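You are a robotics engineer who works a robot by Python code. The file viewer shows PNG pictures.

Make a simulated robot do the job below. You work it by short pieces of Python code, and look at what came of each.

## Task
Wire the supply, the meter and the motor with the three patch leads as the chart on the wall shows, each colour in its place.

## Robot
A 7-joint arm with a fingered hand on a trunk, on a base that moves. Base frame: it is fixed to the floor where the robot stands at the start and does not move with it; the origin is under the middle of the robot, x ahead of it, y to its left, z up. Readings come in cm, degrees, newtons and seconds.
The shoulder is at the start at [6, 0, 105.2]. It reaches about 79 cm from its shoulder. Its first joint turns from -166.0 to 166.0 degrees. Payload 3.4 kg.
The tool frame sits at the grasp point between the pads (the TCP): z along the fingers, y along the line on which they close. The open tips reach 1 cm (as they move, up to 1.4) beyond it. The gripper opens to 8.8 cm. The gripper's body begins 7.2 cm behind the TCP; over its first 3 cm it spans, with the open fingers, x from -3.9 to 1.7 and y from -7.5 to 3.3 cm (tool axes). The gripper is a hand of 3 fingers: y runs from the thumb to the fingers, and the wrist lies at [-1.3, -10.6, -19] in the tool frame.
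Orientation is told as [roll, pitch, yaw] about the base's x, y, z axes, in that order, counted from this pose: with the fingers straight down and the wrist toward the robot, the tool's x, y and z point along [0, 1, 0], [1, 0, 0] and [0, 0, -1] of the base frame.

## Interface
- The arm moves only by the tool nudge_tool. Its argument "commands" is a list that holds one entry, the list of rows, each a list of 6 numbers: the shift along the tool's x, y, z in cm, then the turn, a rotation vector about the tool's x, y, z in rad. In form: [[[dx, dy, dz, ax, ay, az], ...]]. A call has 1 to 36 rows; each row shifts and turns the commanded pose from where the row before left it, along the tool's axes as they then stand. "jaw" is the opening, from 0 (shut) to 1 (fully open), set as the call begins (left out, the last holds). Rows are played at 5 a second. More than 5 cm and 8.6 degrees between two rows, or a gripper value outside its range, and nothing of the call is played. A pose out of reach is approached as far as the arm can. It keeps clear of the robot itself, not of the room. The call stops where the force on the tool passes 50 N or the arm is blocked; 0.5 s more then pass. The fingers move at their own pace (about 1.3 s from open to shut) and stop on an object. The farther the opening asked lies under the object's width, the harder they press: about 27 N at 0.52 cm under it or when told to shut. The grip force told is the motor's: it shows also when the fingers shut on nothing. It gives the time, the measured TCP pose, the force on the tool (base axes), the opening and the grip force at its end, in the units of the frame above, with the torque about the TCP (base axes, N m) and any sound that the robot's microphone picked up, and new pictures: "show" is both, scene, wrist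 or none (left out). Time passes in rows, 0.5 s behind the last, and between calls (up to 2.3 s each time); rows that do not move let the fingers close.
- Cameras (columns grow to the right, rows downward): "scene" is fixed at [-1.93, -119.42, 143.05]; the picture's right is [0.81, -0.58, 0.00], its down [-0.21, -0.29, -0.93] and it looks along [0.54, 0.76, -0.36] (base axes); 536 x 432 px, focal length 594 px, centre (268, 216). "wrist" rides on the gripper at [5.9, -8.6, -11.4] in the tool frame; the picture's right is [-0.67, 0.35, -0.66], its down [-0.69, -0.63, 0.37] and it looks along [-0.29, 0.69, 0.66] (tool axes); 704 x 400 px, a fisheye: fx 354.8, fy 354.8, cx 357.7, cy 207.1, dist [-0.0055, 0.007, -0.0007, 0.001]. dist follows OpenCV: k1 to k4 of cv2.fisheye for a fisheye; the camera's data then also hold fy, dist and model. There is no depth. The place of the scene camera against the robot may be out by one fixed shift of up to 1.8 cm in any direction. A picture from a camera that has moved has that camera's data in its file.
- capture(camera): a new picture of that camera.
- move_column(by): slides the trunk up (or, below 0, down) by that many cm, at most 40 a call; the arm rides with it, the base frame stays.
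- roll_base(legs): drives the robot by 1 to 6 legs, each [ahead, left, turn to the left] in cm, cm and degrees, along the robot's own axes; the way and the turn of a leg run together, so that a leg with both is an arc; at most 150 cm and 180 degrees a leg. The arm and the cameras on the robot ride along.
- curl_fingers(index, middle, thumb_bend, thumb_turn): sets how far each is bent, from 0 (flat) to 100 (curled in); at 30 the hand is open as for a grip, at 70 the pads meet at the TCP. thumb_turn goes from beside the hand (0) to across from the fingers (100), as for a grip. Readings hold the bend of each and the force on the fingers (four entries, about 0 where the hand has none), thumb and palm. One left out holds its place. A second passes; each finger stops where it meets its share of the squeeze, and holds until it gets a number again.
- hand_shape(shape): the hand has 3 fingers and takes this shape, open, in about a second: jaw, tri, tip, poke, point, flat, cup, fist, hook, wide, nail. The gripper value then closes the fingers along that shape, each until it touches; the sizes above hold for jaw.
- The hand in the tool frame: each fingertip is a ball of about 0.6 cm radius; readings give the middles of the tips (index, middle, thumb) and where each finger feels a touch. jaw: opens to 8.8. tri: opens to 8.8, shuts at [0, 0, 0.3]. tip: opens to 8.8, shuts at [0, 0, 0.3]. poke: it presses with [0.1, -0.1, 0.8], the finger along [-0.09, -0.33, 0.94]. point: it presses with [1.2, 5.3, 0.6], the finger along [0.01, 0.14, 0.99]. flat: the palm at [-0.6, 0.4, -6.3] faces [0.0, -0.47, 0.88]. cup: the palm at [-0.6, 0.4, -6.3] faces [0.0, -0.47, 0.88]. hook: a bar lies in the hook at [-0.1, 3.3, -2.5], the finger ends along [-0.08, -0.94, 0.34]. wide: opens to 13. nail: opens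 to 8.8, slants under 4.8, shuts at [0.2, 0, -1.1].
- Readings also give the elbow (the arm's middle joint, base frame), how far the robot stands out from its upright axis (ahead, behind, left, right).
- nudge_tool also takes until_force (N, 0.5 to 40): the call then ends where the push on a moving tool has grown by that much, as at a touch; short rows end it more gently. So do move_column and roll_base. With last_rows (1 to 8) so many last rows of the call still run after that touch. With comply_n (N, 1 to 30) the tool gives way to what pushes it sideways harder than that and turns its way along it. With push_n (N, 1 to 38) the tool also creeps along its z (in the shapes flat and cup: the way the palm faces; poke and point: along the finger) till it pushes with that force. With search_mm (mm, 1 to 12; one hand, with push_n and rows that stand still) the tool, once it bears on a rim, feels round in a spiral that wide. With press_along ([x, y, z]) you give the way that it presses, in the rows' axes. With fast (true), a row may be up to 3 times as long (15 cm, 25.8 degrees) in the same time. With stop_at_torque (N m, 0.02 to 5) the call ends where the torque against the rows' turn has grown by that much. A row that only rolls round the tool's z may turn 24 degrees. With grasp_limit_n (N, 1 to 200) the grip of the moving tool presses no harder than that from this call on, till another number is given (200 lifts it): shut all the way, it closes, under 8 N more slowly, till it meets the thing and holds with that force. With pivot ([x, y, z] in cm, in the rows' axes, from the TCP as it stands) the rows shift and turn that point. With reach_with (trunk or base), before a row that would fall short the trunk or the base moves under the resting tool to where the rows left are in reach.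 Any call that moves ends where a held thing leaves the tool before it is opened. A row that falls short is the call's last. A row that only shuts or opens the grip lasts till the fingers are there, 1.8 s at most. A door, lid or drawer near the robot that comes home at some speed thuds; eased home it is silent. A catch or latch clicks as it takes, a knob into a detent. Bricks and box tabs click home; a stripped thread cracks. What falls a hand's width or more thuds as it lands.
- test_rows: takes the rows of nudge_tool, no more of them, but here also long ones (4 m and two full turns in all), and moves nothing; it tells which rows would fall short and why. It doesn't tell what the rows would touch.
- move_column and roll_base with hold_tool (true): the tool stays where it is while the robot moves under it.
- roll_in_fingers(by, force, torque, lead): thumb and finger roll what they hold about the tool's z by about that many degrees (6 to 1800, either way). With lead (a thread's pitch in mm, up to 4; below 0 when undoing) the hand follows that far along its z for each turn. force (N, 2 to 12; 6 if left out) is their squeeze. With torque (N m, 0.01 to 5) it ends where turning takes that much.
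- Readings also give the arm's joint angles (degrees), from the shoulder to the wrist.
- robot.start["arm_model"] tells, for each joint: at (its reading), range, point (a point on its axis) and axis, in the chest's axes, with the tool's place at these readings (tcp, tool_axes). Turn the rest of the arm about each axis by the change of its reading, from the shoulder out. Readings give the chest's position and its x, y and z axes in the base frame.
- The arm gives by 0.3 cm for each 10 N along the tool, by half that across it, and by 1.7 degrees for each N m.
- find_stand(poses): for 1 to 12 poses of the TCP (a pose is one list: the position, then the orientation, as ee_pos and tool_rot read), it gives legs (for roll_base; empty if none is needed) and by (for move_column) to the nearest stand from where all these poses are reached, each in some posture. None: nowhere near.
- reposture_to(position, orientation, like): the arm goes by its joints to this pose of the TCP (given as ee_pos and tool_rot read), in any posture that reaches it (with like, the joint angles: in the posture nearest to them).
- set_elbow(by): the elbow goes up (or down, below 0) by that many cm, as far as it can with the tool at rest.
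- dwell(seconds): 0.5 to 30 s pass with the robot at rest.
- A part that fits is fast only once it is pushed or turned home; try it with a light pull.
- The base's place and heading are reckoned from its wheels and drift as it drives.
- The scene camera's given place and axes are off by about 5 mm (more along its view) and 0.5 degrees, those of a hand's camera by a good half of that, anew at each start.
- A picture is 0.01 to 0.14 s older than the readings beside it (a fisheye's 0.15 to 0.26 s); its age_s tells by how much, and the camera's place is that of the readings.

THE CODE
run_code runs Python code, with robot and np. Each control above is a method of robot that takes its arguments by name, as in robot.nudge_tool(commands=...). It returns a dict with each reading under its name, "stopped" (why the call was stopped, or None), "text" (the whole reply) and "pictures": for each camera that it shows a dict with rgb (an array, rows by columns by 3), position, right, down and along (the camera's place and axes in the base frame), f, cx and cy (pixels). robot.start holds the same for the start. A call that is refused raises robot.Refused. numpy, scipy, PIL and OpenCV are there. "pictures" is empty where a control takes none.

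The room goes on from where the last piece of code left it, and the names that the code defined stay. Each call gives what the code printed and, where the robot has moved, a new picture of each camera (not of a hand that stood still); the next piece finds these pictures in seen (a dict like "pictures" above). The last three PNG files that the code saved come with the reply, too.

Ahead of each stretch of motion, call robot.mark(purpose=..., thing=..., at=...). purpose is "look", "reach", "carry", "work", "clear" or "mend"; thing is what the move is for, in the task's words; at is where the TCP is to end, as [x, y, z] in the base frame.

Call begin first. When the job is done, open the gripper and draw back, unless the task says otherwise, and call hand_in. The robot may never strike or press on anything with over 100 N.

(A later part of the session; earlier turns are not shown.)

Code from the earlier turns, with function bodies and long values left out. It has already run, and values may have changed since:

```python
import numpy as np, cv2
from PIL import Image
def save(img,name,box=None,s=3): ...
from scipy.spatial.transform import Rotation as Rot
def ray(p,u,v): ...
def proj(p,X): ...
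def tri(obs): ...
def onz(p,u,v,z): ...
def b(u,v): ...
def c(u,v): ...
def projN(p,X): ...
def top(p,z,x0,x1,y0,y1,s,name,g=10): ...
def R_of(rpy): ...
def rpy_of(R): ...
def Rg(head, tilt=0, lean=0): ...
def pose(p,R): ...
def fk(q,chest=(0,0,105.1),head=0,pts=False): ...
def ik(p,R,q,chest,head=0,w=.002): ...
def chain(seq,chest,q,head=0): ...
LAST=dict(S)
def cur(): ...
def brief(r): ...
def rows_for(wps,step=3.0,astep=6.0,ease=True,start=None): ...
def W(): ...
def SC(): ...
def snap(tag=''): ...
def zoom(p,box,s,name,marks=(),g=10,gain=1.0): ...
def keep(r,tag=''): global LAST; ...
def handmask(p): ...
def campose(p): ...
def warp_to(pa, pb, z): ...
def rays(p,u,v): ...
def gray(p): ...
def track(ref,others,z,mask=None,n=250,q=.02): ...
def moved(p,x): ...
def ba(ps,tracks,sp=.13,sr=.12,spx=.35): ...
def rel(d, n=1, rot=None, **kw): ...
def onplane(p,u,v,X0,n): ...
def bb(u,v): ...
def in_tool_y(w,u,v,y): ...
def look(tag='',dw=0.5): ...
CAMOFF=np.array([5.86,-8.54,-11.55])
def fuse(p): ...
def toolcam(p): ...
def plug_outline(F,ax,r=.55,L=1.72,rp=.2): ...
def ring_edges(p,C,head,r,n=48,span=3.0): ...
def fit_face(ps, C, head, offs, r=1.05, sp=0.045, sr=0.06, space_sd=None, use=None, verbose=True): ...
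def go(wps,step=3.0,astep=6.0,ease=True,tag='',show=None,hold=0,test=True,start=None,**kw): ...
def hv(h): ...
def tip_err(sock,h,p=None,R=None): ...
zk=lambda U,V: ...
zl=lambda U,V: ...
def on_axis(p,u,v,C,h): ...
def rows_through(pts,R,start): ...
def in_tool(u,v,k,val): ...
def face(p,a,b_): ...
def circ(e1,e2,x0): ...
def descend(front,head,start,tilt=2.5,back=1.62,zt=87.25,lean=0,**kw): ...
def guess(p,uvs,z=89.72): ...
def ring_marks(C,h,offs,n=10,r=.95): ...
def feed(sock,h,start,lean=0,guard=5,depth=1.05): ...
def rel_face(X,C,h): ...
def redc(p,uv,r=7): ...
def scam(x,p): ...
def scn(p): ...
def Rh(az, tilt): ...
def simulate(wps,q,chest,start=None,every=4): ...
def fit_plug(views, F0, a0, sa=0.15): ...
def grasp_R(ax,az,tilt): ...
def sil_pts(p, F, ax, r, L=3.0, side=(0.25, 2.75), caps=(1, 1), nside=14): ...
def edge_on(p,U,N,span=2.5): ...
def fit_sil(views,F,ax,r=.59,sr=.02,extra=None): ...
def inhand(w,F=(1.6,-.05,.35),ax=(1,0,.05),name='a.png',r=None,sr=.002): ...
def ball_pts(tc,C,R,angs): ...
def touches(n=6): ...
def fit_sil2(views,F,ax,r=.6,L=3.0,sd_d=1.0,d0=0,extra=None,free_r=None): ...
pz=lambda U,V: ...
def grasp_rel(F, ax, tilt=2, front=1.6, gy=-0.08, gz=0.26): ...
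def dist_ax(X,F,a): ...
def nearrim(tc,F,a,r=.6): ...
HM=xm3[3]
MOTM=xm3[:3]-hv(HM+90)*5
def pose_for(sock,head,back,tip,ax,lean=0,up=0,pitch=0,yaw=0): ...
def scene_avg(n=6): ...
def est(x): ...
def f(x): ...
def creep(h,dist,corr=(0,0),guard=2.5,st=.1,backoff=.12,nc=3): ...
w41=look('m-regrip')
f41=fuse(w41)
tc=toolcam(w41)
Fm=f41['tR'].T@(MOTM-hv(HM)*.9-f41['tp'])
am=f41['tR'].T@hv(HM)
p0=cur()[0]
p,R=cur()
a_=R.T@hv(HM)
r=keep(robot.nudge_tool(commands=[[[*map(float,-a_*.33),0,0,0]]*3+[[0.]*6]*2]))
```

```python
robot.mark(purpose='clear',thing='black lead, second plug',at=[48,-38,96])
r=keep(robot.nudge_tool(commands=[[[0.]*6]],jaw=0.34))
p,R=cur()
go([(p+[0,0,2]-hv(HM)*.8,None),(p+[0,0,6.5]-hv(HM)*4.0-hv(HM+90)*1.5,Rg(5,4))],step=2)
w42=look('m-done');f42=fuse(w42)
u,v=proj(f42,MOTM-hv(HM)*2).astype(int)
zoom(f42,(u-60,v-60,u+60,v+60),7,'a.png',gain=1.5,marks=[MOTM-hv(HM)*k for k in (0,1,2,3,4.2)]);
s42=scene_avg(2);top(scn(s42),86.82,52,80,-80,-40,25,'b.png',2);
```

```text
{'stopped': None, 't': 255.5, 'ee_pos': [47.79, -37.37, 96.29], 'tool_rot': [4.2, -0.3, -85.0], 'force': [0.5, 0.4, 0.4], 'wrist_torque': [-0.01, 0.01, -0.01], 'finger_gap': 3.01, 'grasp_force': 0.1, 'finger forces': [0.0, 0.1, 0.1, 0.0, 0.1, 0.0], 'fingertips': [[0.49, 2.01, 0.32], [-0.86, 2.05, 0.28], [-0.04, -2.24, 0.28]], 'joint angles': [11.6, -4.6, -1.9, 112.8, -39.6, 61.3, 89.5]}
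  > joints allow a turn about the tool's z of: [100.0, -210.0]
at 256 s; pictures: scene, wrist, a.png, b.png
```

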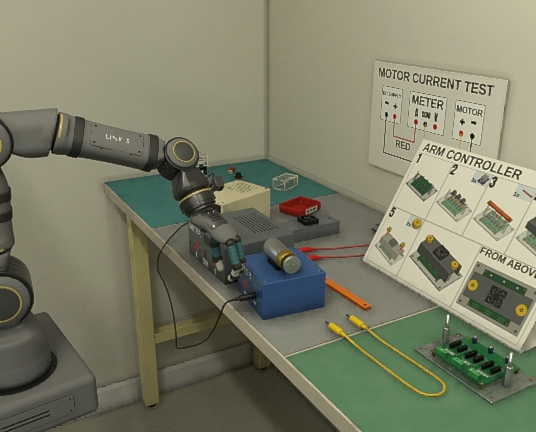

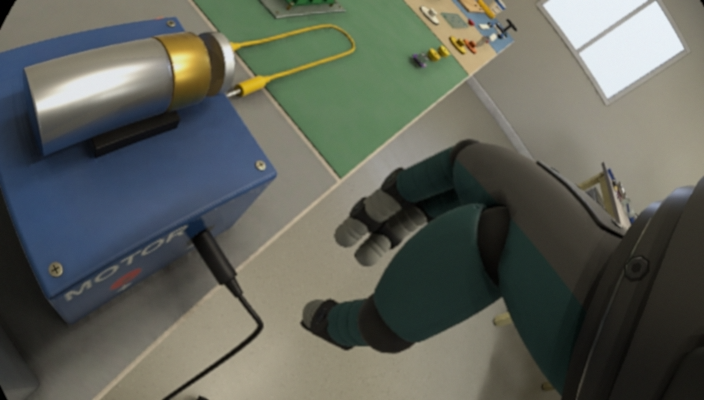

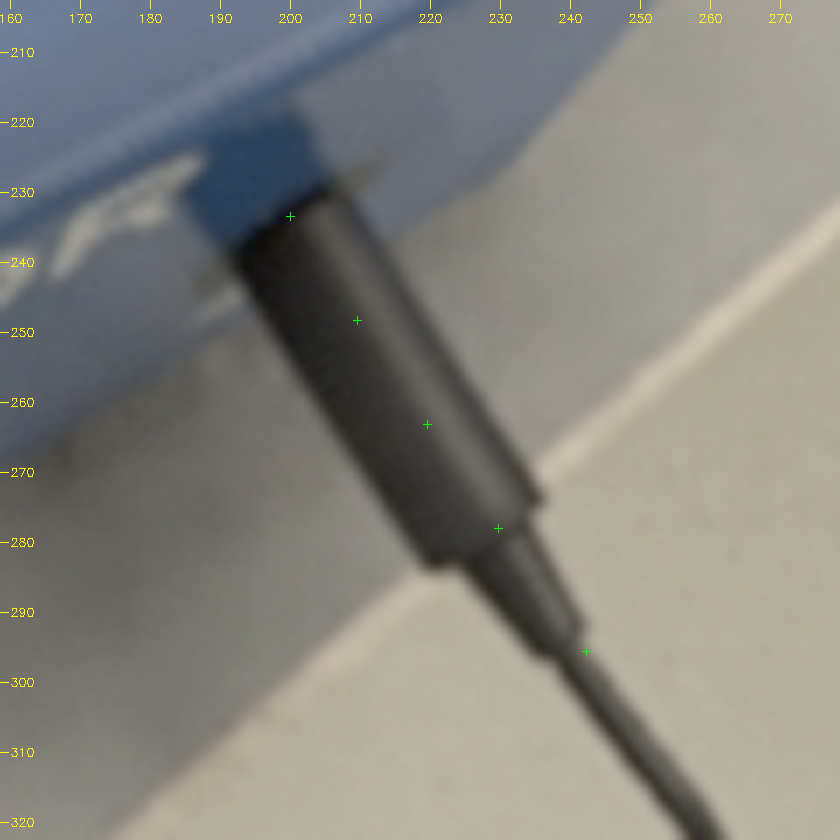

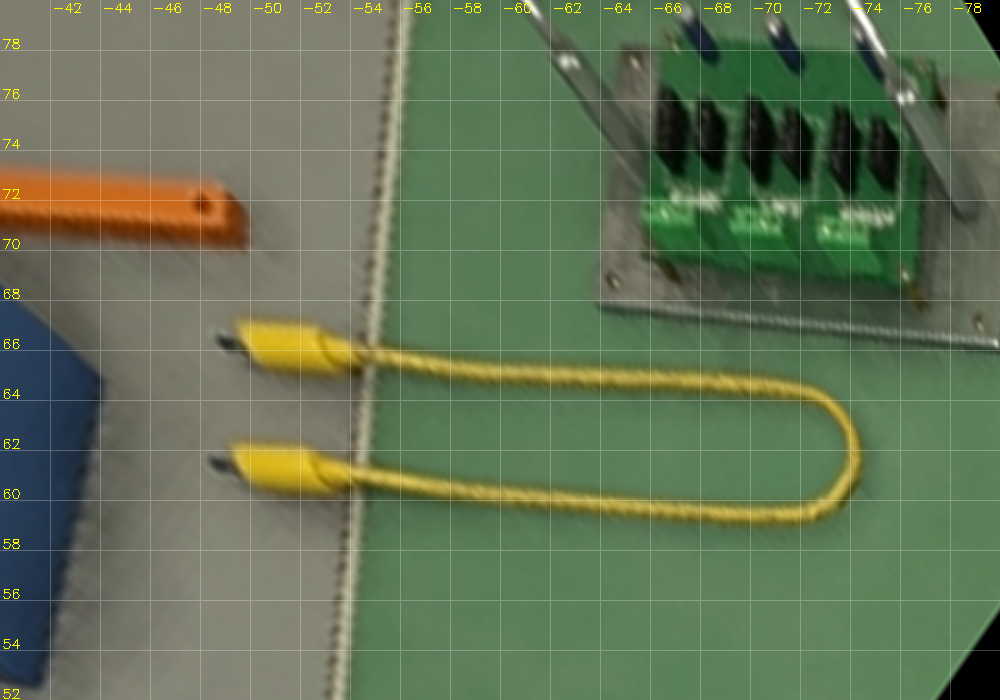

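```python
robot.mark(purpose='reach',thing='yellow lead, first plug',at=[61.6,-51.3,87.3])
wps=[([53,-46,98],Rg(45,3)),([61.5,-51.6,92],Rg(86,2.5))]
simulate(wps,LAST['joint angles'],LAST['chest position'],start=cur());
go(wps,jaw=0.33)
w43=look('y1hi');f43=fuse(w43)
top(f43,86.82,56,70,-58,-44,60,'a.png',1);
```

```text
0 [ 48. -38.  97.] [ 12.  -4.  -2. 112. -39.  60.  87.] e 0.00 dq 3 elb [ 14. -20. 122.] wr [ 44. -28. 115.]
4 [ 51. -43.  98.] [ 16.  -1. -10. 106. -27.  45.  51.] e 0.00 dq 11 elb [ 16. -21. 121.] wr [ 43. -35. 117.]
8 [ 54. -47.  98.] [ 27.   9. -10.  94.   3.  40.   2.] e 0.00 dq 12 elb [ 20. -24. 121.] wr [ 44. -42. 117.]
12 [ 59. -50.  95.] [ 41.  27.   0.  76.  23.  46. -35.] e 0.00 dq 7 elb [ 24. -29. 117.] wr [ 48. -49. 114.]
15 [ 62. -52.  92.] [ 44.  39.   5.  61.  25.  53. -47.] e 0.00 dq 3 elb [ 27. -33. 113.] wr [ 51. -53. 111.]
{'stopped': None, 't': 259.6, 'ee_pos': [61.54, -51.77, 91.99], 'tool_rot': [2.5, 0.2, -3.8], 'force': [-0.1, -0.5, 0.1], 'wrist_torque': [0.0, 0.02, -0.03], 'finger_gap': 2.95, 'grasp_force': 0.0, 'finger forces': [0.0, 0.0, 0.1, 0.0, 0.1, 0.0], 'fingertips': [[0.49, 2.01, 0.32], [-0.86, 2.05, 0.28], [-0.08, -2.05, 0.15]], 'joint angles': [42.1, 39.7, 0.5, 60.6, 28.6, 53.9, -48.7]}
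  > joints allow a turn about the tool's z of: [100.0, -30.0]
at 260 s; pictures: scene, wrist, a.png
```

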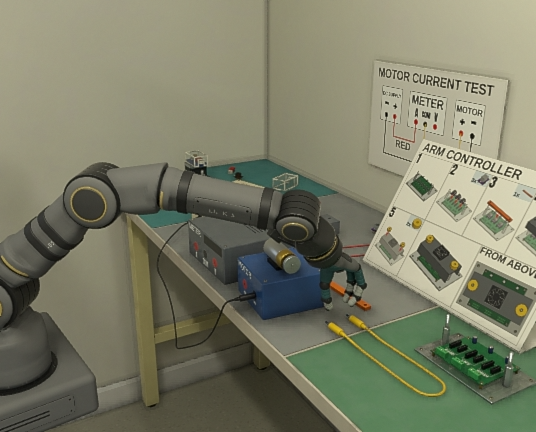

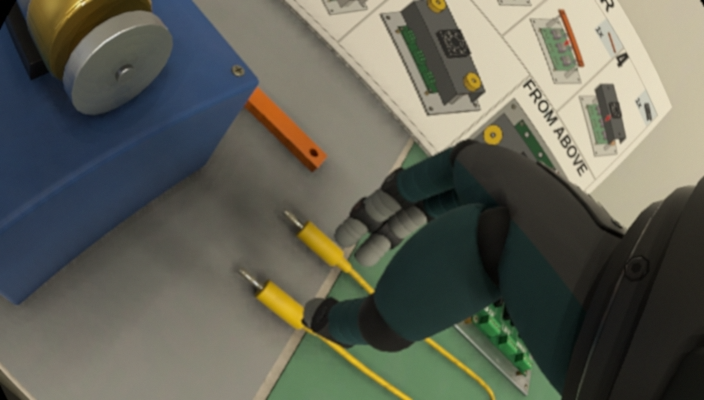

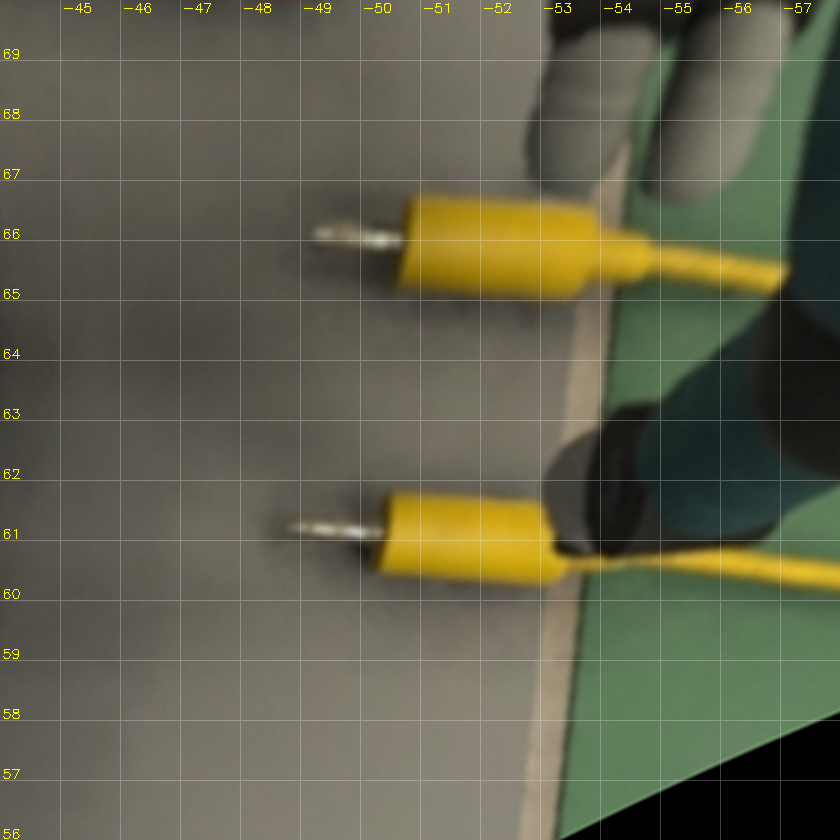

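```python
descend([61.12,-50.42,0],86.3,(f43['tp'],f43['tR']),tilt=2.0)
w44=look('y1touch');f44=fuse(w44);brief(LAST)
tc=toolcam(w44)
Fy,ay,by=fit_sil2([(tc,dict(caps=(0,0),side=((.2,2.6),(.2,2.0))))],np.array([1.62,-.15,.5]),np.array([1,0,.035]),sd_d=1,extra=lambda F,a:np.r_[(F[0]-1.62)/.02,(F[2]-.52)/.01,(a[2]-.035)/.005])
zoom(tc,(262,205,382,325),8,'a.png',gain=1.2,marks=list(sil_pts(tc,Fy,ay,.6)[0])+[Fy+ay*1.7]);
```

```text
{'stopped': "stopped in row 13: the force on the tool changed by as much as was asked; the commanded pose now lies on the row's line, as far along as the tool got", 't': 263.8, 'ee_pos': [61.14, -51.88, 87.19], 'tool_rot': [2.2, -0.2, -3.8], 'force': [0.7, -0.2, 1.2], 'wrist_torque': [-0.02, -0.02, 0.0], 'finger_gap': 2.99, 'grasp_force': 0.1, 'finger forces': [0.0, 0.9, 0.1, 0.0, 0.5, 0.0], 'fingertips': [[0.49, 2.01, 0.32], [-0.91, 1.98, 0.32], [-0.08, -2.05, 0.15]], 'joint angles': [43.9, 40.8, 2.6, 68.0, 31.0, 46.0, -54.4]}
  > touch: [-, [-1.28, 1.9, 1.07], [0.27, -2.41, 1.05]]
  > joints allow a turn about the tool's z of: [110.0, -30.0]
  > stopped in row 13: the force on the tool changed by as much as was asked; the commanded pose now lies on the row's line, as far along as the tool got
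{'stopped': None, 't': 264.4, 'ee_pos': [61.14, -51.85, 87.24], 'tool_rot': [2.1, -0.3, -3.8], 'force': [0.8, 0.9, 1.3], 'wrist_torque': [0.0, -0.08, 0.02], 'finger_gap': 2.93, 'grasp_force': 0.1, 'finger forces': [0.1, 2.1, 0.0, 0.1, 0.1, 0.0], 'fingertips': [[0.49, 2.01, 0.32], [-0.97, 1.99, 0.49], [0.03, -2.23, 0.2]], 'joint angles': [43.9, 40.7, 2.7, 68.1, 31.1, 46.0, -54.5]}
  > mean force: [0.43, 0.71, 2.02]
  > touch: [-, [-1.25, 1.88, 0.96], -]
front [ 1.62  -0.031  0.52 ] axis [0.999 0.016 0.036] bias 0.69 r 0.600 sd [0.02  0.009 0.01  0.004 0.006 0.048 0.   ] rms 0.12
at 264 s; pictures: scene, wrist, a.png
```

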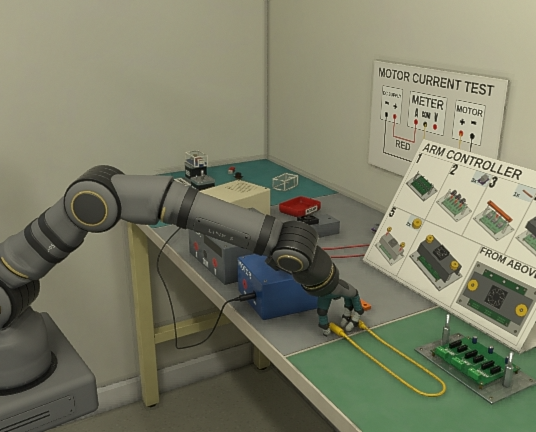

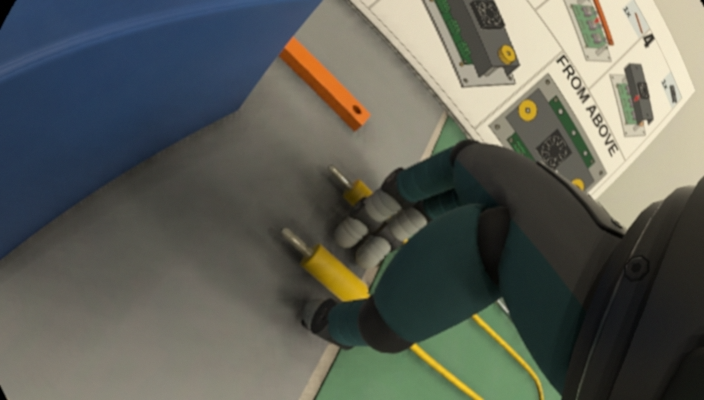

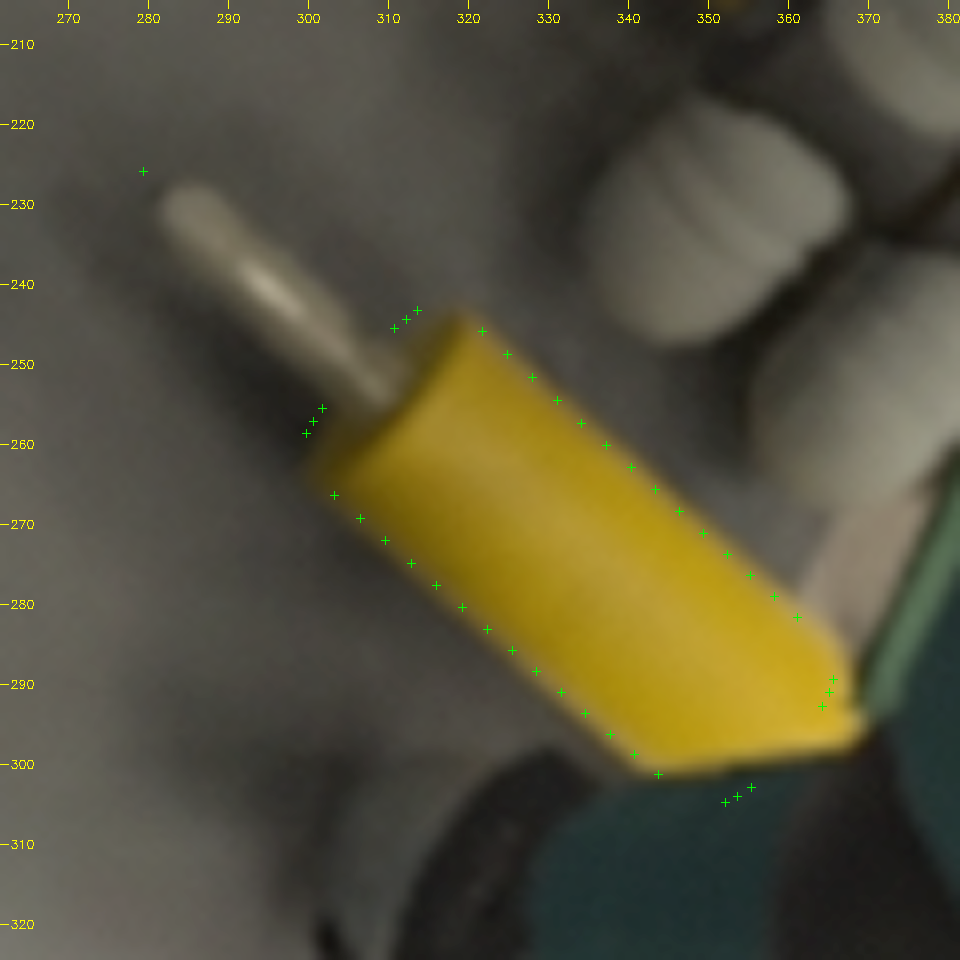

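```python
import inspect
w=snap('pre');s=scene_avg(4)
Image.fromarray(cv2.resize(w['rgb'],None,fx=2,fy=2,interpolation=cv2.INTER_CUBIC)).save('w.png')
Image.fromarray(cv2.resize(s['rgb'],None,fx=2.5,fy=2.5,interpolation=cv2.INTER_CUBIC)).save('s.png')
```

```text
at 264 s; pictures: w.png, s.png
```

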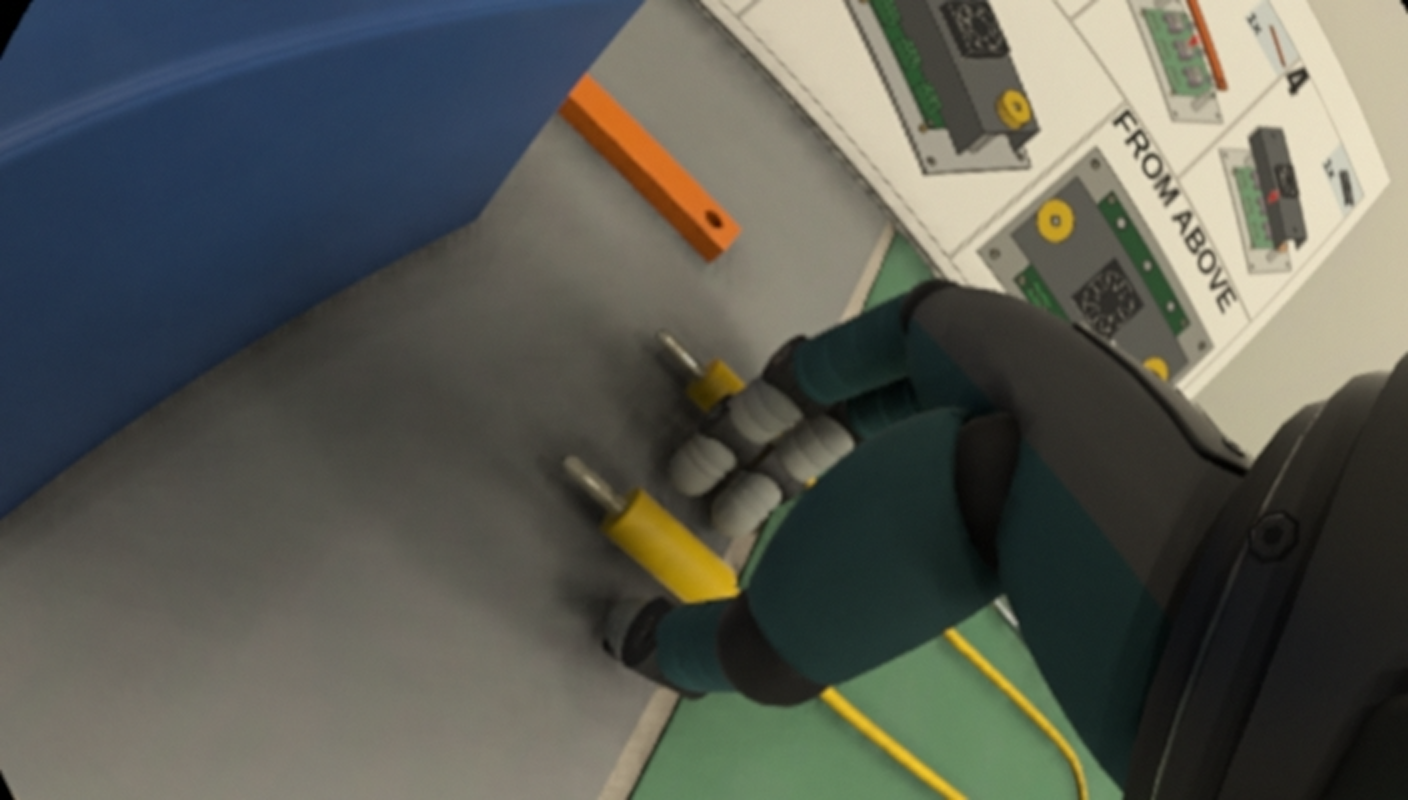

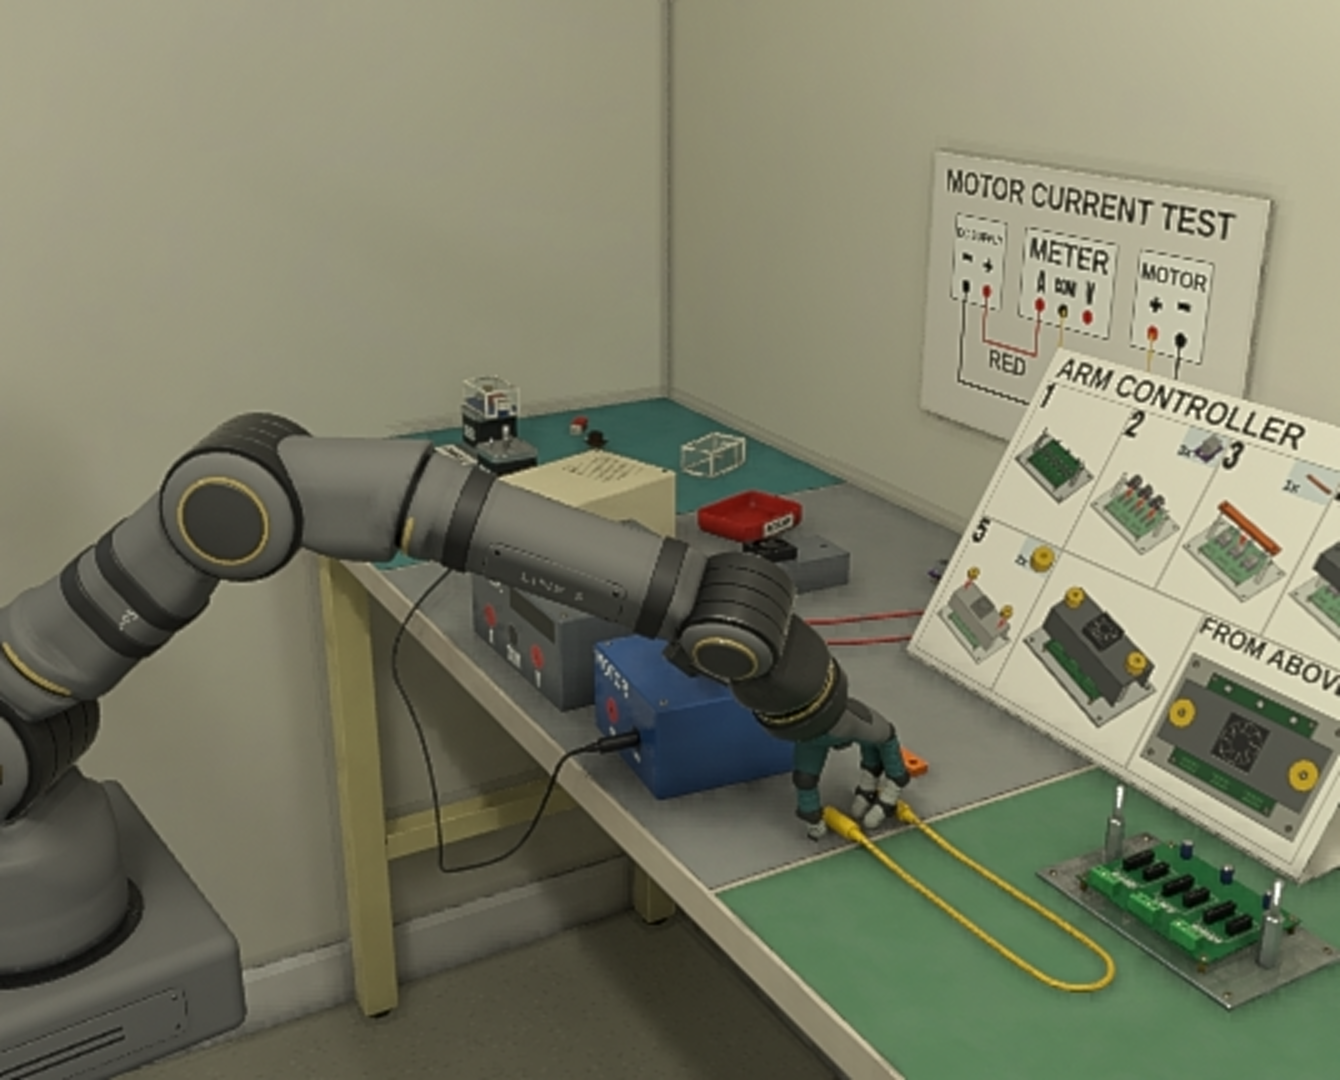

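```python
r=keep(robot.nudge_tool(commands=[[[0.]*6]*2],jaw=0,grasp_limit_n=12));brief(r)
ok=r['finger_gap']>0.75 and min(r['finger forces'][:2])>1.0
print(ok)
if ok:
    robot.mark(purpose='carry',thing='yellow lead, first plug to motor +',at=[51.5,-31.6,90.2])
    r=rel([0,0,3.],5)
w=look('y1 lifted');print(LAST['touch'],LAST['finger forces'],LAST['finger_gap'])
f=zoom(w,(240,170,440,370),5,'w.png')
s=scene_avg(4);zoom(s,(290,270,460,410),6,'s.png')
```

```text
{'stopped': None, 't': 266.2, 'ee_pos': [61.12, -51.91, 87.22], 'tool_rot': [2.1, -0.3, -3.8], 'force': [0.8, -0.7, 0.7], 'wrist_torque': [-0.02, -0.02, 0.05], 'finger_gap': 0.75, 'grasp_force': 11.8, 'finger forces': [7.1, 6.5, 0.1, 0.0, 11.6, 0.0], 'fingertips': [[0.5, 0.81, 0.31], [-0.86, 0.77, 0.22], [0.01, -1.22, 0.2]], 'joint angles': [43.9, 40.8, 2.6, 68.0, 31.0, 46.0, -54.5]}
  > mean force: [1.22, 0.11, 2.56]
  > touch: [[0.52, 0.52, 0.37], [-0.98, 0.35, 0.51], [-0.01, -0.83, 0.36]]
  > joints allow a turn about the tool's z of: [110.0, -30.0]
False
[[0.47, 0.52, 0.47], [-1.01, 0.41, 0.48], [-0.07, -0.84, 0.21]] [7.0, 6.3, 0.0, 0.0, 11.9, 0.0] 0.75
at 267 s; pictures: scene, wrist, w.png, s.png
```

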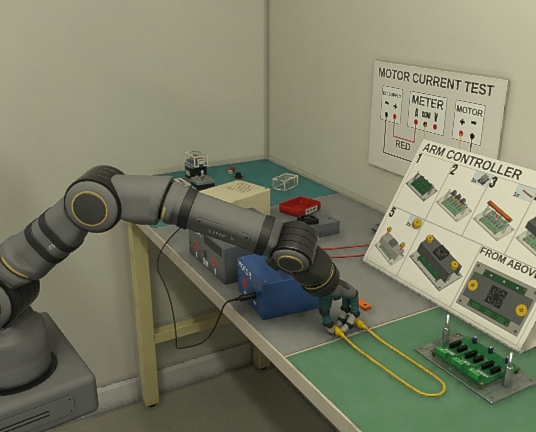

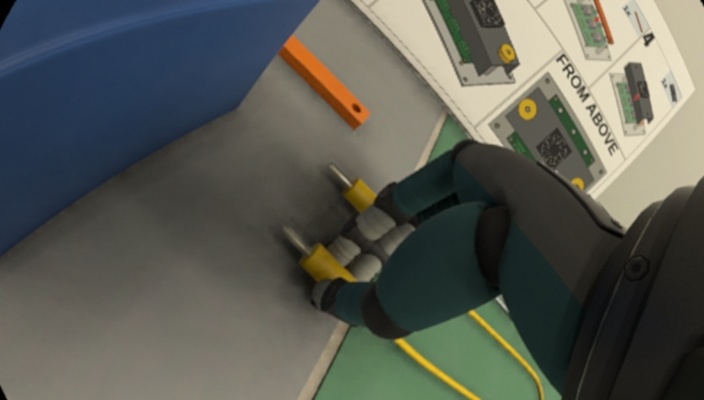

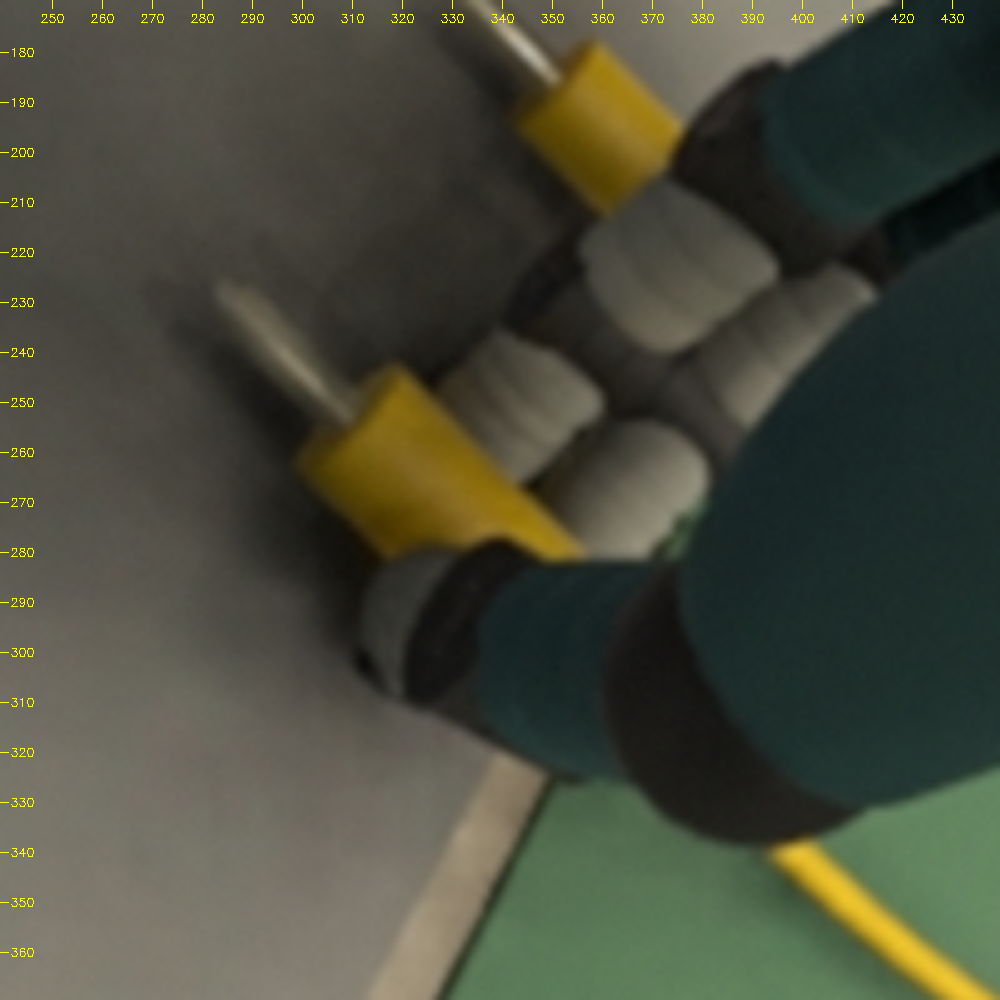

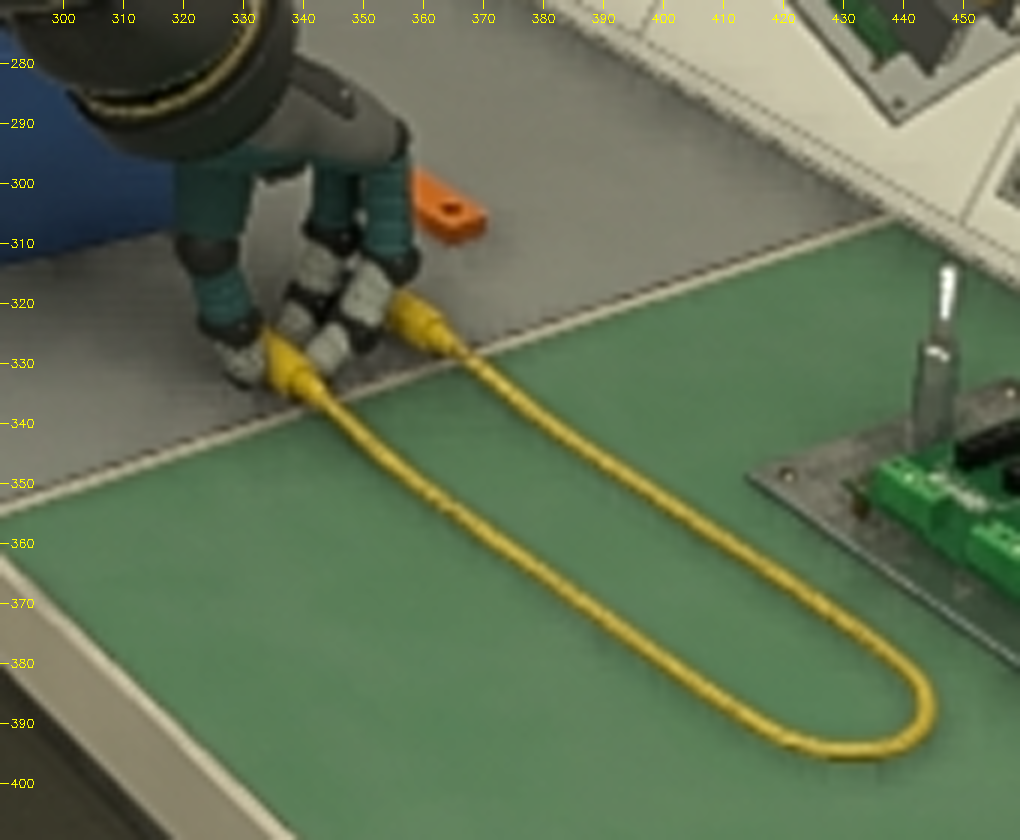

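```python
w_pre=w
robot.mark(purpose='carry',thing='yellow lead, first plug to motor +',at=[51.5,-31.6,90.2])
r=rel([0,0,3.],5)
w=look('y1 lifted');print(LAST['touch'],LAST['finger forces'],LAST['finger_gap'])
f=zoom(w,(240,170,440,370),5,'w.png')
s=scene_avg(4);zoom(s,(290,270,460,410),6,'s.png')
```

```text
{'stopped': None, 't': 268.2, 'ee_pos': [61.18, -51.99, 90.17], 'tool_rot': [2.3, -0.2, -3.9], 'force': [-0.7, 0.2, 0.7], 'wrist_torque': [0.0, 0.0, 0.01], 'finger_gap': 0.73, 'grasp_force': 12.0, 'finger forces': [5.9, 4.6, 0.0, 0.0, 10.9, 0.0], 'fingertips': [[0.45, 0.8, 0.28], [-0.86, 0.77, 0.22], [0.01, -1.22, 0.2]], 'joint angles': [43.4, 39.2, 1.7, 65.1, 29.8, 50.0, -51.7]}
  > touch: [[0.45, 0.41, 0.39], [-0.87, 0.37, 0.37], [-0.06, -0.78, 0.33]]
  > joints allow a turn about the tool's z of: [100.0, -30.0]
[[0.5, 0.38, 0.37], [-0.88, 0.39, 0.27], [0.02, -0.73, 0.23]] [5.8, 4.4, 0.1, 0.0, 10.6, 0.0] 0.73
at 269 s; pictures: scene, wrist, w.png, s.png
```

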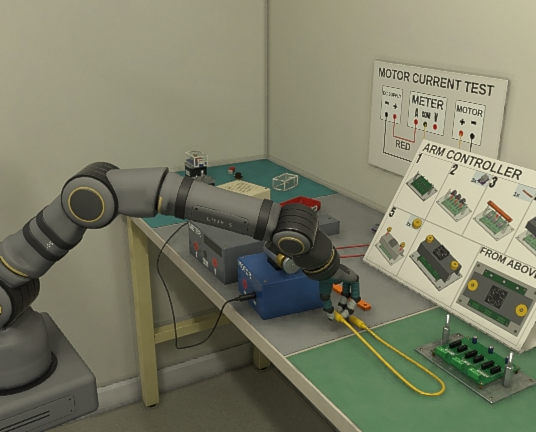

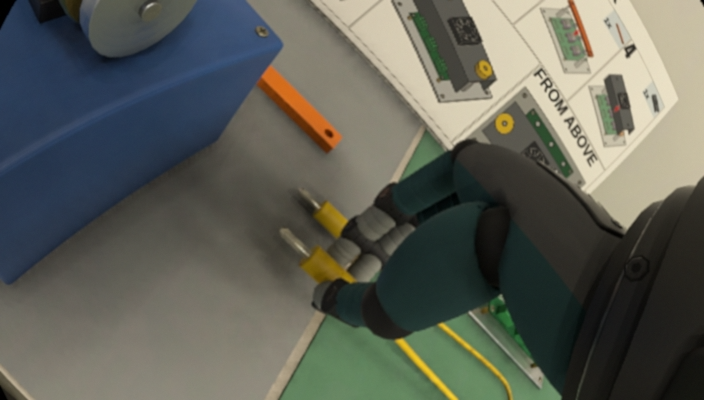

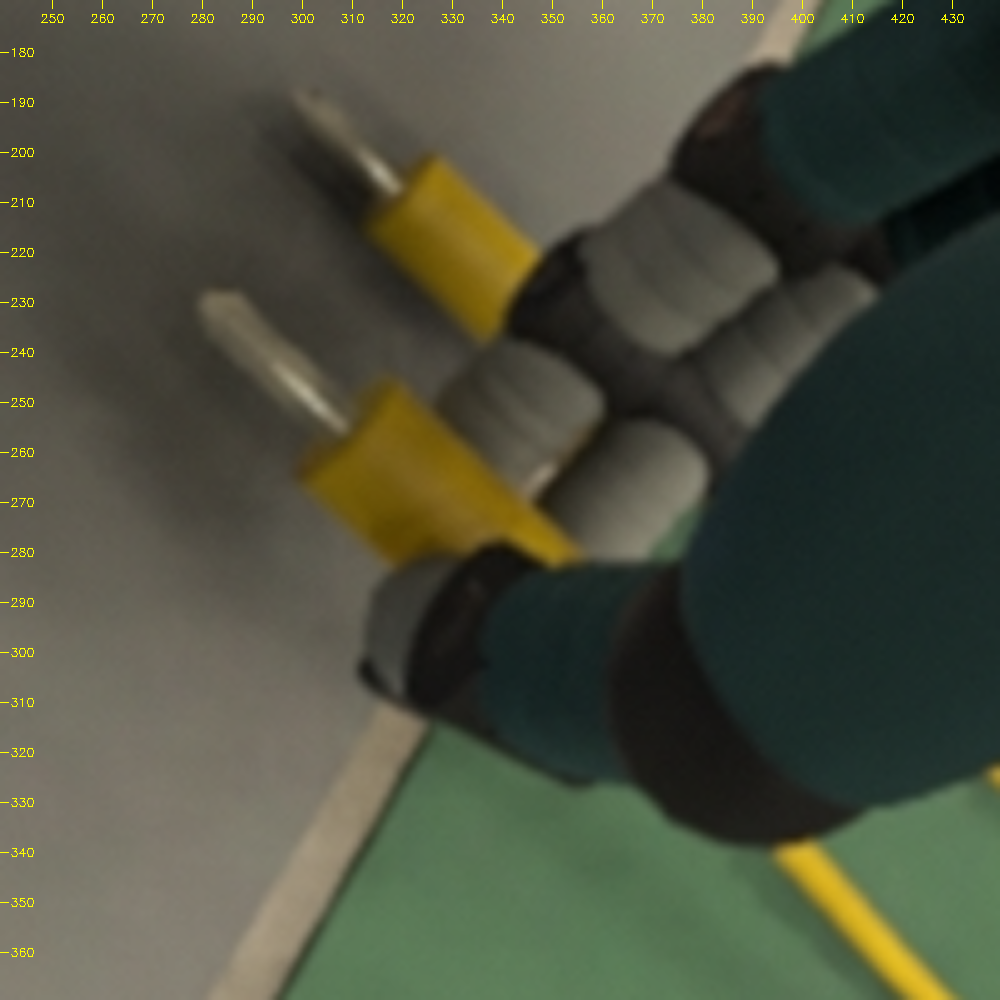

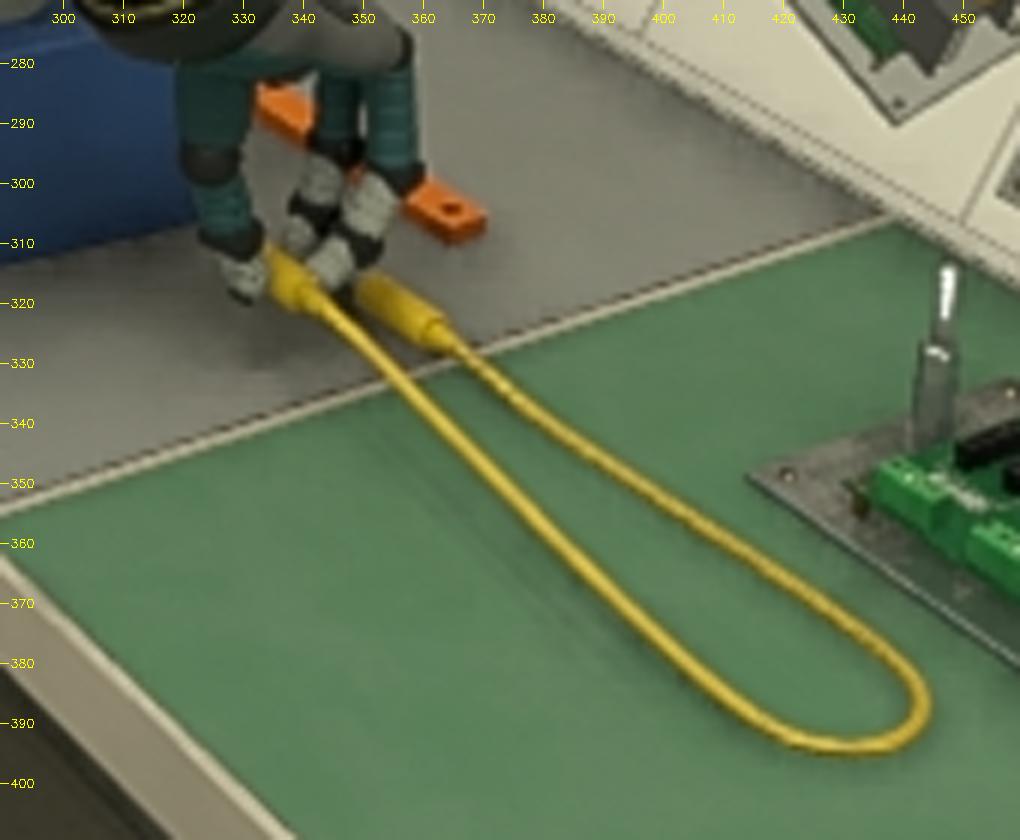

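```python
w45=w
for px in [(281.3,229.3),(307.5,255.0)]:
    for yv in (-.1,-.18,-.25): print(px,yv,in_tool(*px,1,yv))
tc=toolcam(w45)
F,A,b=fit_sil2([(tc,dict(side=((.2,1.9),(.2,.9)),caps=(1,0)))],in_tool(307.5,255,1,-.18),[1,0,0.],d0=.7,sd_d=.3,extra=lambda F,A:np.array([(F-A*1.5)[1]+.18,A[1]])/np.array([.03,.02]))
print(F+A*1.7)
U,N=sil_pts(tc,F,A,.6,side=((.2,1.9),(.2,.9)),caps=(1,0))
zoom(tc,(265,215,375,305),9,'w.png',marks=[tuple(u) for u in U]+[F,F+A*1.7],gain=1.3)
MOTP=MOTM+hv(HM+90)*5
print(MOTP)
```

```text
(281.3, 229.3) -0.1 [ 3.181 -0.1    0.53 ]
(281.3, 229.3) -0.18 [ 3.206 -0.18   0.415]
(281.3, 229.3) -0.25 [ 3.228 -0.25   0.315]
(307.5, 255.0) -0.1 [ 1.562 -0.1    0.607]
(307.5, 255.0) -0.18 [ 1.603 -0.18   0.492]
(307.5, 255.0) -0.25 [ 1.639 -0.25   0.391]
front [ 1.534 -0.176  0.473] axis [ 1.    -0.     0.024] bias 0.08 r 0.600 sd [0.019 0.042 0.061 0.027 0.024 0.08  0.001] rms 0.32
[ 3.234 -0.176  0.513]
[ 54.787 -32.336  89.742]
at 269 s; pictures: w.png
```

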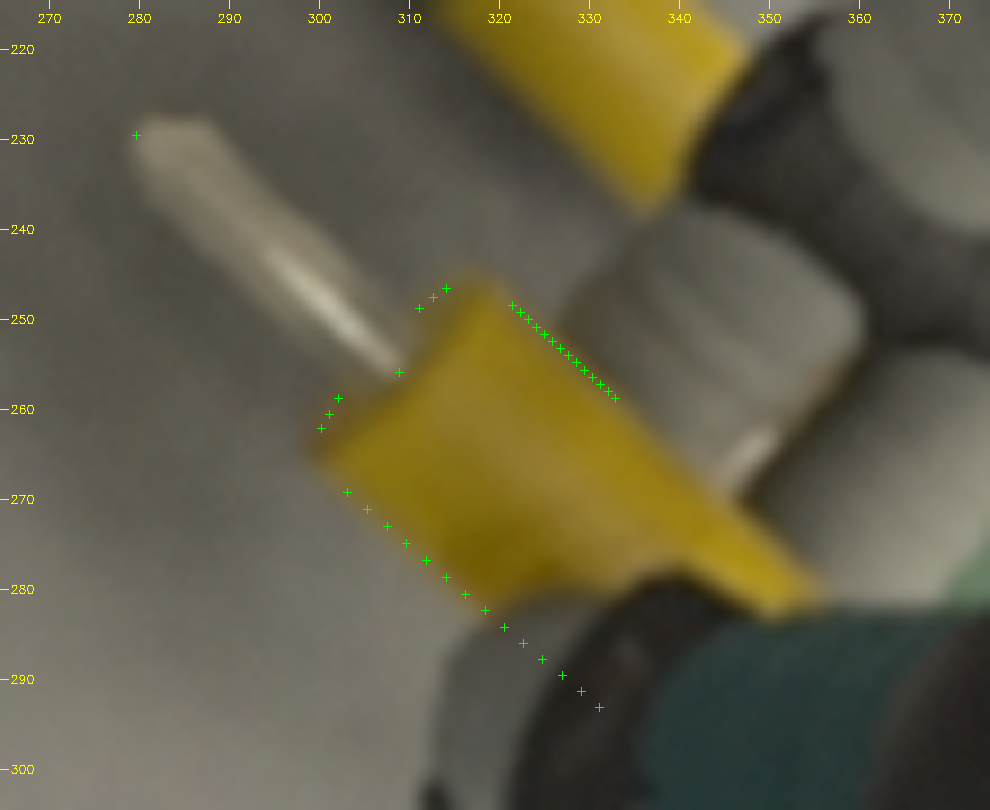

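```python
TIP=np.array([3.21,-.18,.44]);PAX=np.array([1,0,0.0])
pS,RS=pose_for(MOTP,HM,6.0,TIP,PAX,pitch=1.5,up=.6)
print(pS,rpy_of(RS))
wps=[([57,-52,93.0],Rg(72,2)),([50.5,-48,94.5],Rg(42,2)),([46,-40,94.5],Rg(10,2)),([45.2,-33,93.2],Rg(-9,1.5)),(pS,RS)]
rows=rows_for(wps,2.2,5.0);print(len(rows),robot.test_rows(commands=[rows])['text'])
q=simulate(wps,LAST['joint angles'],LAST['chest position'],start=cur())
p,R=cur()
for r_ in rows:
    p=p+R@np.array(r_[:3]);R=R@Rot.from_rotvec(r_[3:]).as_matrix()
    print(p.round(1),'tip',(p+R@TIP).round(1),'cam',(p+R@CAMOFF).round(1),rel_face(p+R@TIP,MOTM,HM).round(1))
```

```text
[ 45.752 -30.487  90.698] [   1.5      0.    -102.685]
23 every row is in reach
fingertips at the last pose, as now bent (base frame): [[45.9, -31.4, 90.3], [44.6, -31.1, 90.3], [45.9, -29.4, 90.4]]
0 [ 61. -52.  91.] [ 43.  37.   1.  67.  30.  49. -50.] e 0.00 dq 2 elb [ 27. -32. 114.] wr [ 50. -53. 110.]
4 [ 55. -51.  94.] [ 36.  20.  -8.  88.  22.  39. -28.] e 0.00 dq 7 elb [ 22. -27. 119.] wr [ 45. -48. 113.]
8 [ 50. -48.  94.] [ 22.   5. -15. 106.  -9.  33.  19.] e 0.00 dq 14 elb [ 18. -23. 121.] wr [ 42. -41. 113.]
12 [ 47. -42.  94.] [ 17.  -5.  -8. 116. -37.  46.  68.] e 0.00 dq 10 elb [ 14. -21. 122.] wr [ 42. -33. 113.]
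16 [ 45. -35.  94.] [ 11.  -4.   3. 117. -40.  68. 103.] e 0.00 dq 8 elb [ 15. -20. 122.] wr [ 44. -24. 113.]
19 [ 46. -30.  91.] [  7.   2.   7. 116. -38.  74. 118.] e 0.00 dq 3 elb [ 17. -20. 121.] wr [ 46. -20. 110.]
[ 60.6 -52.   90.6] tip [ 60.8 -48.8  90.3] cam [ 52.6 -45.8 102.3] [ 9.4 -9.7  0.5]
[ 59.5 -52.   91.5] tip [ 59.8 -48.8  91.2] cam [ 51.9 -45.3 103.2] [ 8.5 -9.9  1.4]
[ 58.1 -52.   92.5] tip [ 58.7 -48.8  92.2] cam [ 51.1 -44.6 104.2] [  7.4 -10.2   2.4]
[ 56.8 -52.   93.1] tip [ 57.6 -48.9  92.8] cam [ 50.5 -44.1 104.8] [  6.4 -10.5   3. ]
[ 55.6 -51.8  93.5] tip [ 56.7 -48.7  93.1] cam [ 49.9 -43.3 105.2] [  5.5 -10.6   3.4]
[ 54.4 -51.3  93.8] tip [ 55.8 -48.4  93.5] cam [ 49.5 -42.4 105.6] [  4.5 -10.4   3.7]
[ 53.3 -50.6  94.1] tip [ 55.  -47.8  93.8] cam [ 49.2 -41.3 105.8] [  3.6 -10.    4. ]
[ 52.3 -49.7  94.3] tip [ 54.2 -47.1  94. ] cam [ 49.  -40.2 106.1] [ 2.6 -9.5  4.2]
[ 51.3 -48.8  94.5] tip [ 53.4 -46.4  94.1] cam [ 48.9 -39.  106.2] [ 1.8 -9.   4.4]
[ 50.5 -48.   94.5] tip [ 52.8 -45.7  94.2] cam [ 48.8 -38.  106.2] [ 0.9 -8.5  4.4]
[ 49.6 -47.   94.5] tip [ 52.1 -45.   94.2] cam [ 48.9 -36.9 106.2] [ 0.2 -7.9  4.4]
[ 48.8 -46.   94.5] tip [ 51.4 -44.1  94.2] cam [ 48.9 -35.9 106.2] [-0.7 -7.2  4.4]
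[ 48.  -44.8  94.5] tip [ 50.8 -43.2  94.2] cam [ 48.9 -34.7 106.2] [-1.5 -6.5  4.4]
[ 47.3 -43.6  94.5] tip [ 50.2 -42.2  94.2] cam [ 49.1 -33.6 106.2] [-2.3 -5.6  4.4]
[ 46.7 -42.2  94.5] tip [ 49.7 -41.1  94.2] cam [ 49.3 -32.4 106.2] [-3.1 -4.6  4.4]
[ 46.2 -40.8  94.5] tip [ 49.3 -39.9  94.2] cam [ 49.6 -31.3 106.2] [-3.7 -3.6  4.4]
[ 45.9 -39.3  94.5] tip [ 49.  -38.7  94.1] cam [ 50.1 -30.1 106.2] [-4.2 -2.4  4.4]
[ 45.6 -37.5  94.3] tip [ 48.8 -37.1  94. ] cam [ 50.6 -28.7 106. ] [-4.8 -1.   4.2]
[ 45.3 -35.6  93.9] tip [ 48.6 -35.5  93.6] cam [ 51.2 -27.2 105.7] [-5.4  0.5  3.8]
[ 45.2 -33.7  93.4] tip [ 48.4 -33.9  93.1] cam [ 51.7 -25.9 105.2] [-5.8  2.1  3.4]
[ 45.3 -32.1  92.6] tip [ 48.5 -32.5  92.3] cam [ 52.3 -24.7 104.3] [-6.1  3.5  2.5]
[ 45.6 -31.   91.3] tip [ 48.8 -31.5  91. ] cam [ 52.8 -23.8 103. ] [-6.1  4.5  1.3]
[ 45.8 -30.5  90.7] tip [ 48.9 -31.   90.3] cam [ 53.  -23.4 102.4] [-6.   5.   0.6]
at 269 s; pictures: scene, wrist
```

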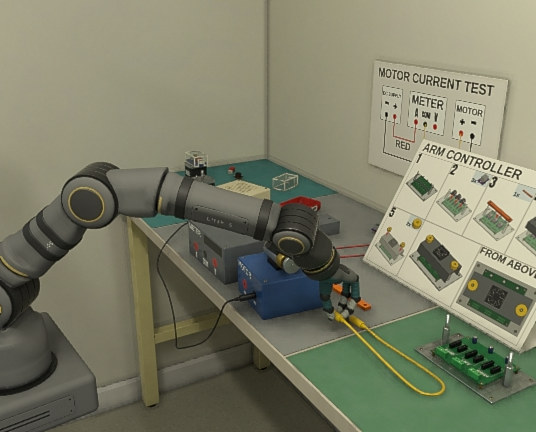

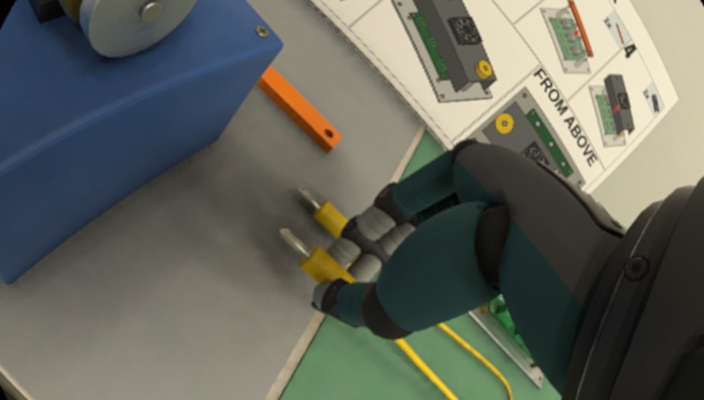

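```python
r=go(wps,step=1.8,astep=4.2)
w46=look('y1 standoff',.8);print(LAST['touch'],LAST['finger forces'],LAST['finger_gap'])
w=fuse(w46)
zoom(w,(130,60,430,330),4,'w.png',marks=ring_marks(MOTM,HM,[0,1])+[w['tp']+w['tR']@TIP],g=20)
s=scene_avg(4);zoom(s,(170,230,460,410),4,'s.png',g=20)
```

```text
{'stopped': None, 't': 274.5, 'ee_pos': [45.73, -30.46, 90.64], 'tool_rot': [1.5, -0.2, -102.6], 'force': [0.9, 0.1, 0.5], 'wrist_torque': [0.01, 0.0, 0.0], 'finger_gap': 0.67, 'grasp_force': 12.4, 'finger forces': [5.8, 4.3, 0.0, 0.0, 10.3, 0.1], 'fingertips': [[0.55, 0.87, 0.26], [-0.99, 0.83, 0.39], [0.04, -1.08, 0.2]], 'joint angles': [2.8, 1.7, 2.6, 116.5, -38.2, 74.0, 118.1]}
  > touch: [[0.56, 0.43, 0.39], [-1.02, 0.39, 0.51], [-0.14, -0.75, 0.27]]
  > joints allow a turn about the tool's z of: [90.0, -290.0]
[[0.52, 0.45, 0.41], [-1.04, 0.39, 0.4], [-0.08, -0.7, 0.31]] [5.8, 4.3, 0.0, 0.0, 10.4, 0.1] 0.67
at 275 s; pictures: scene, wrist, w.png, s.png
```

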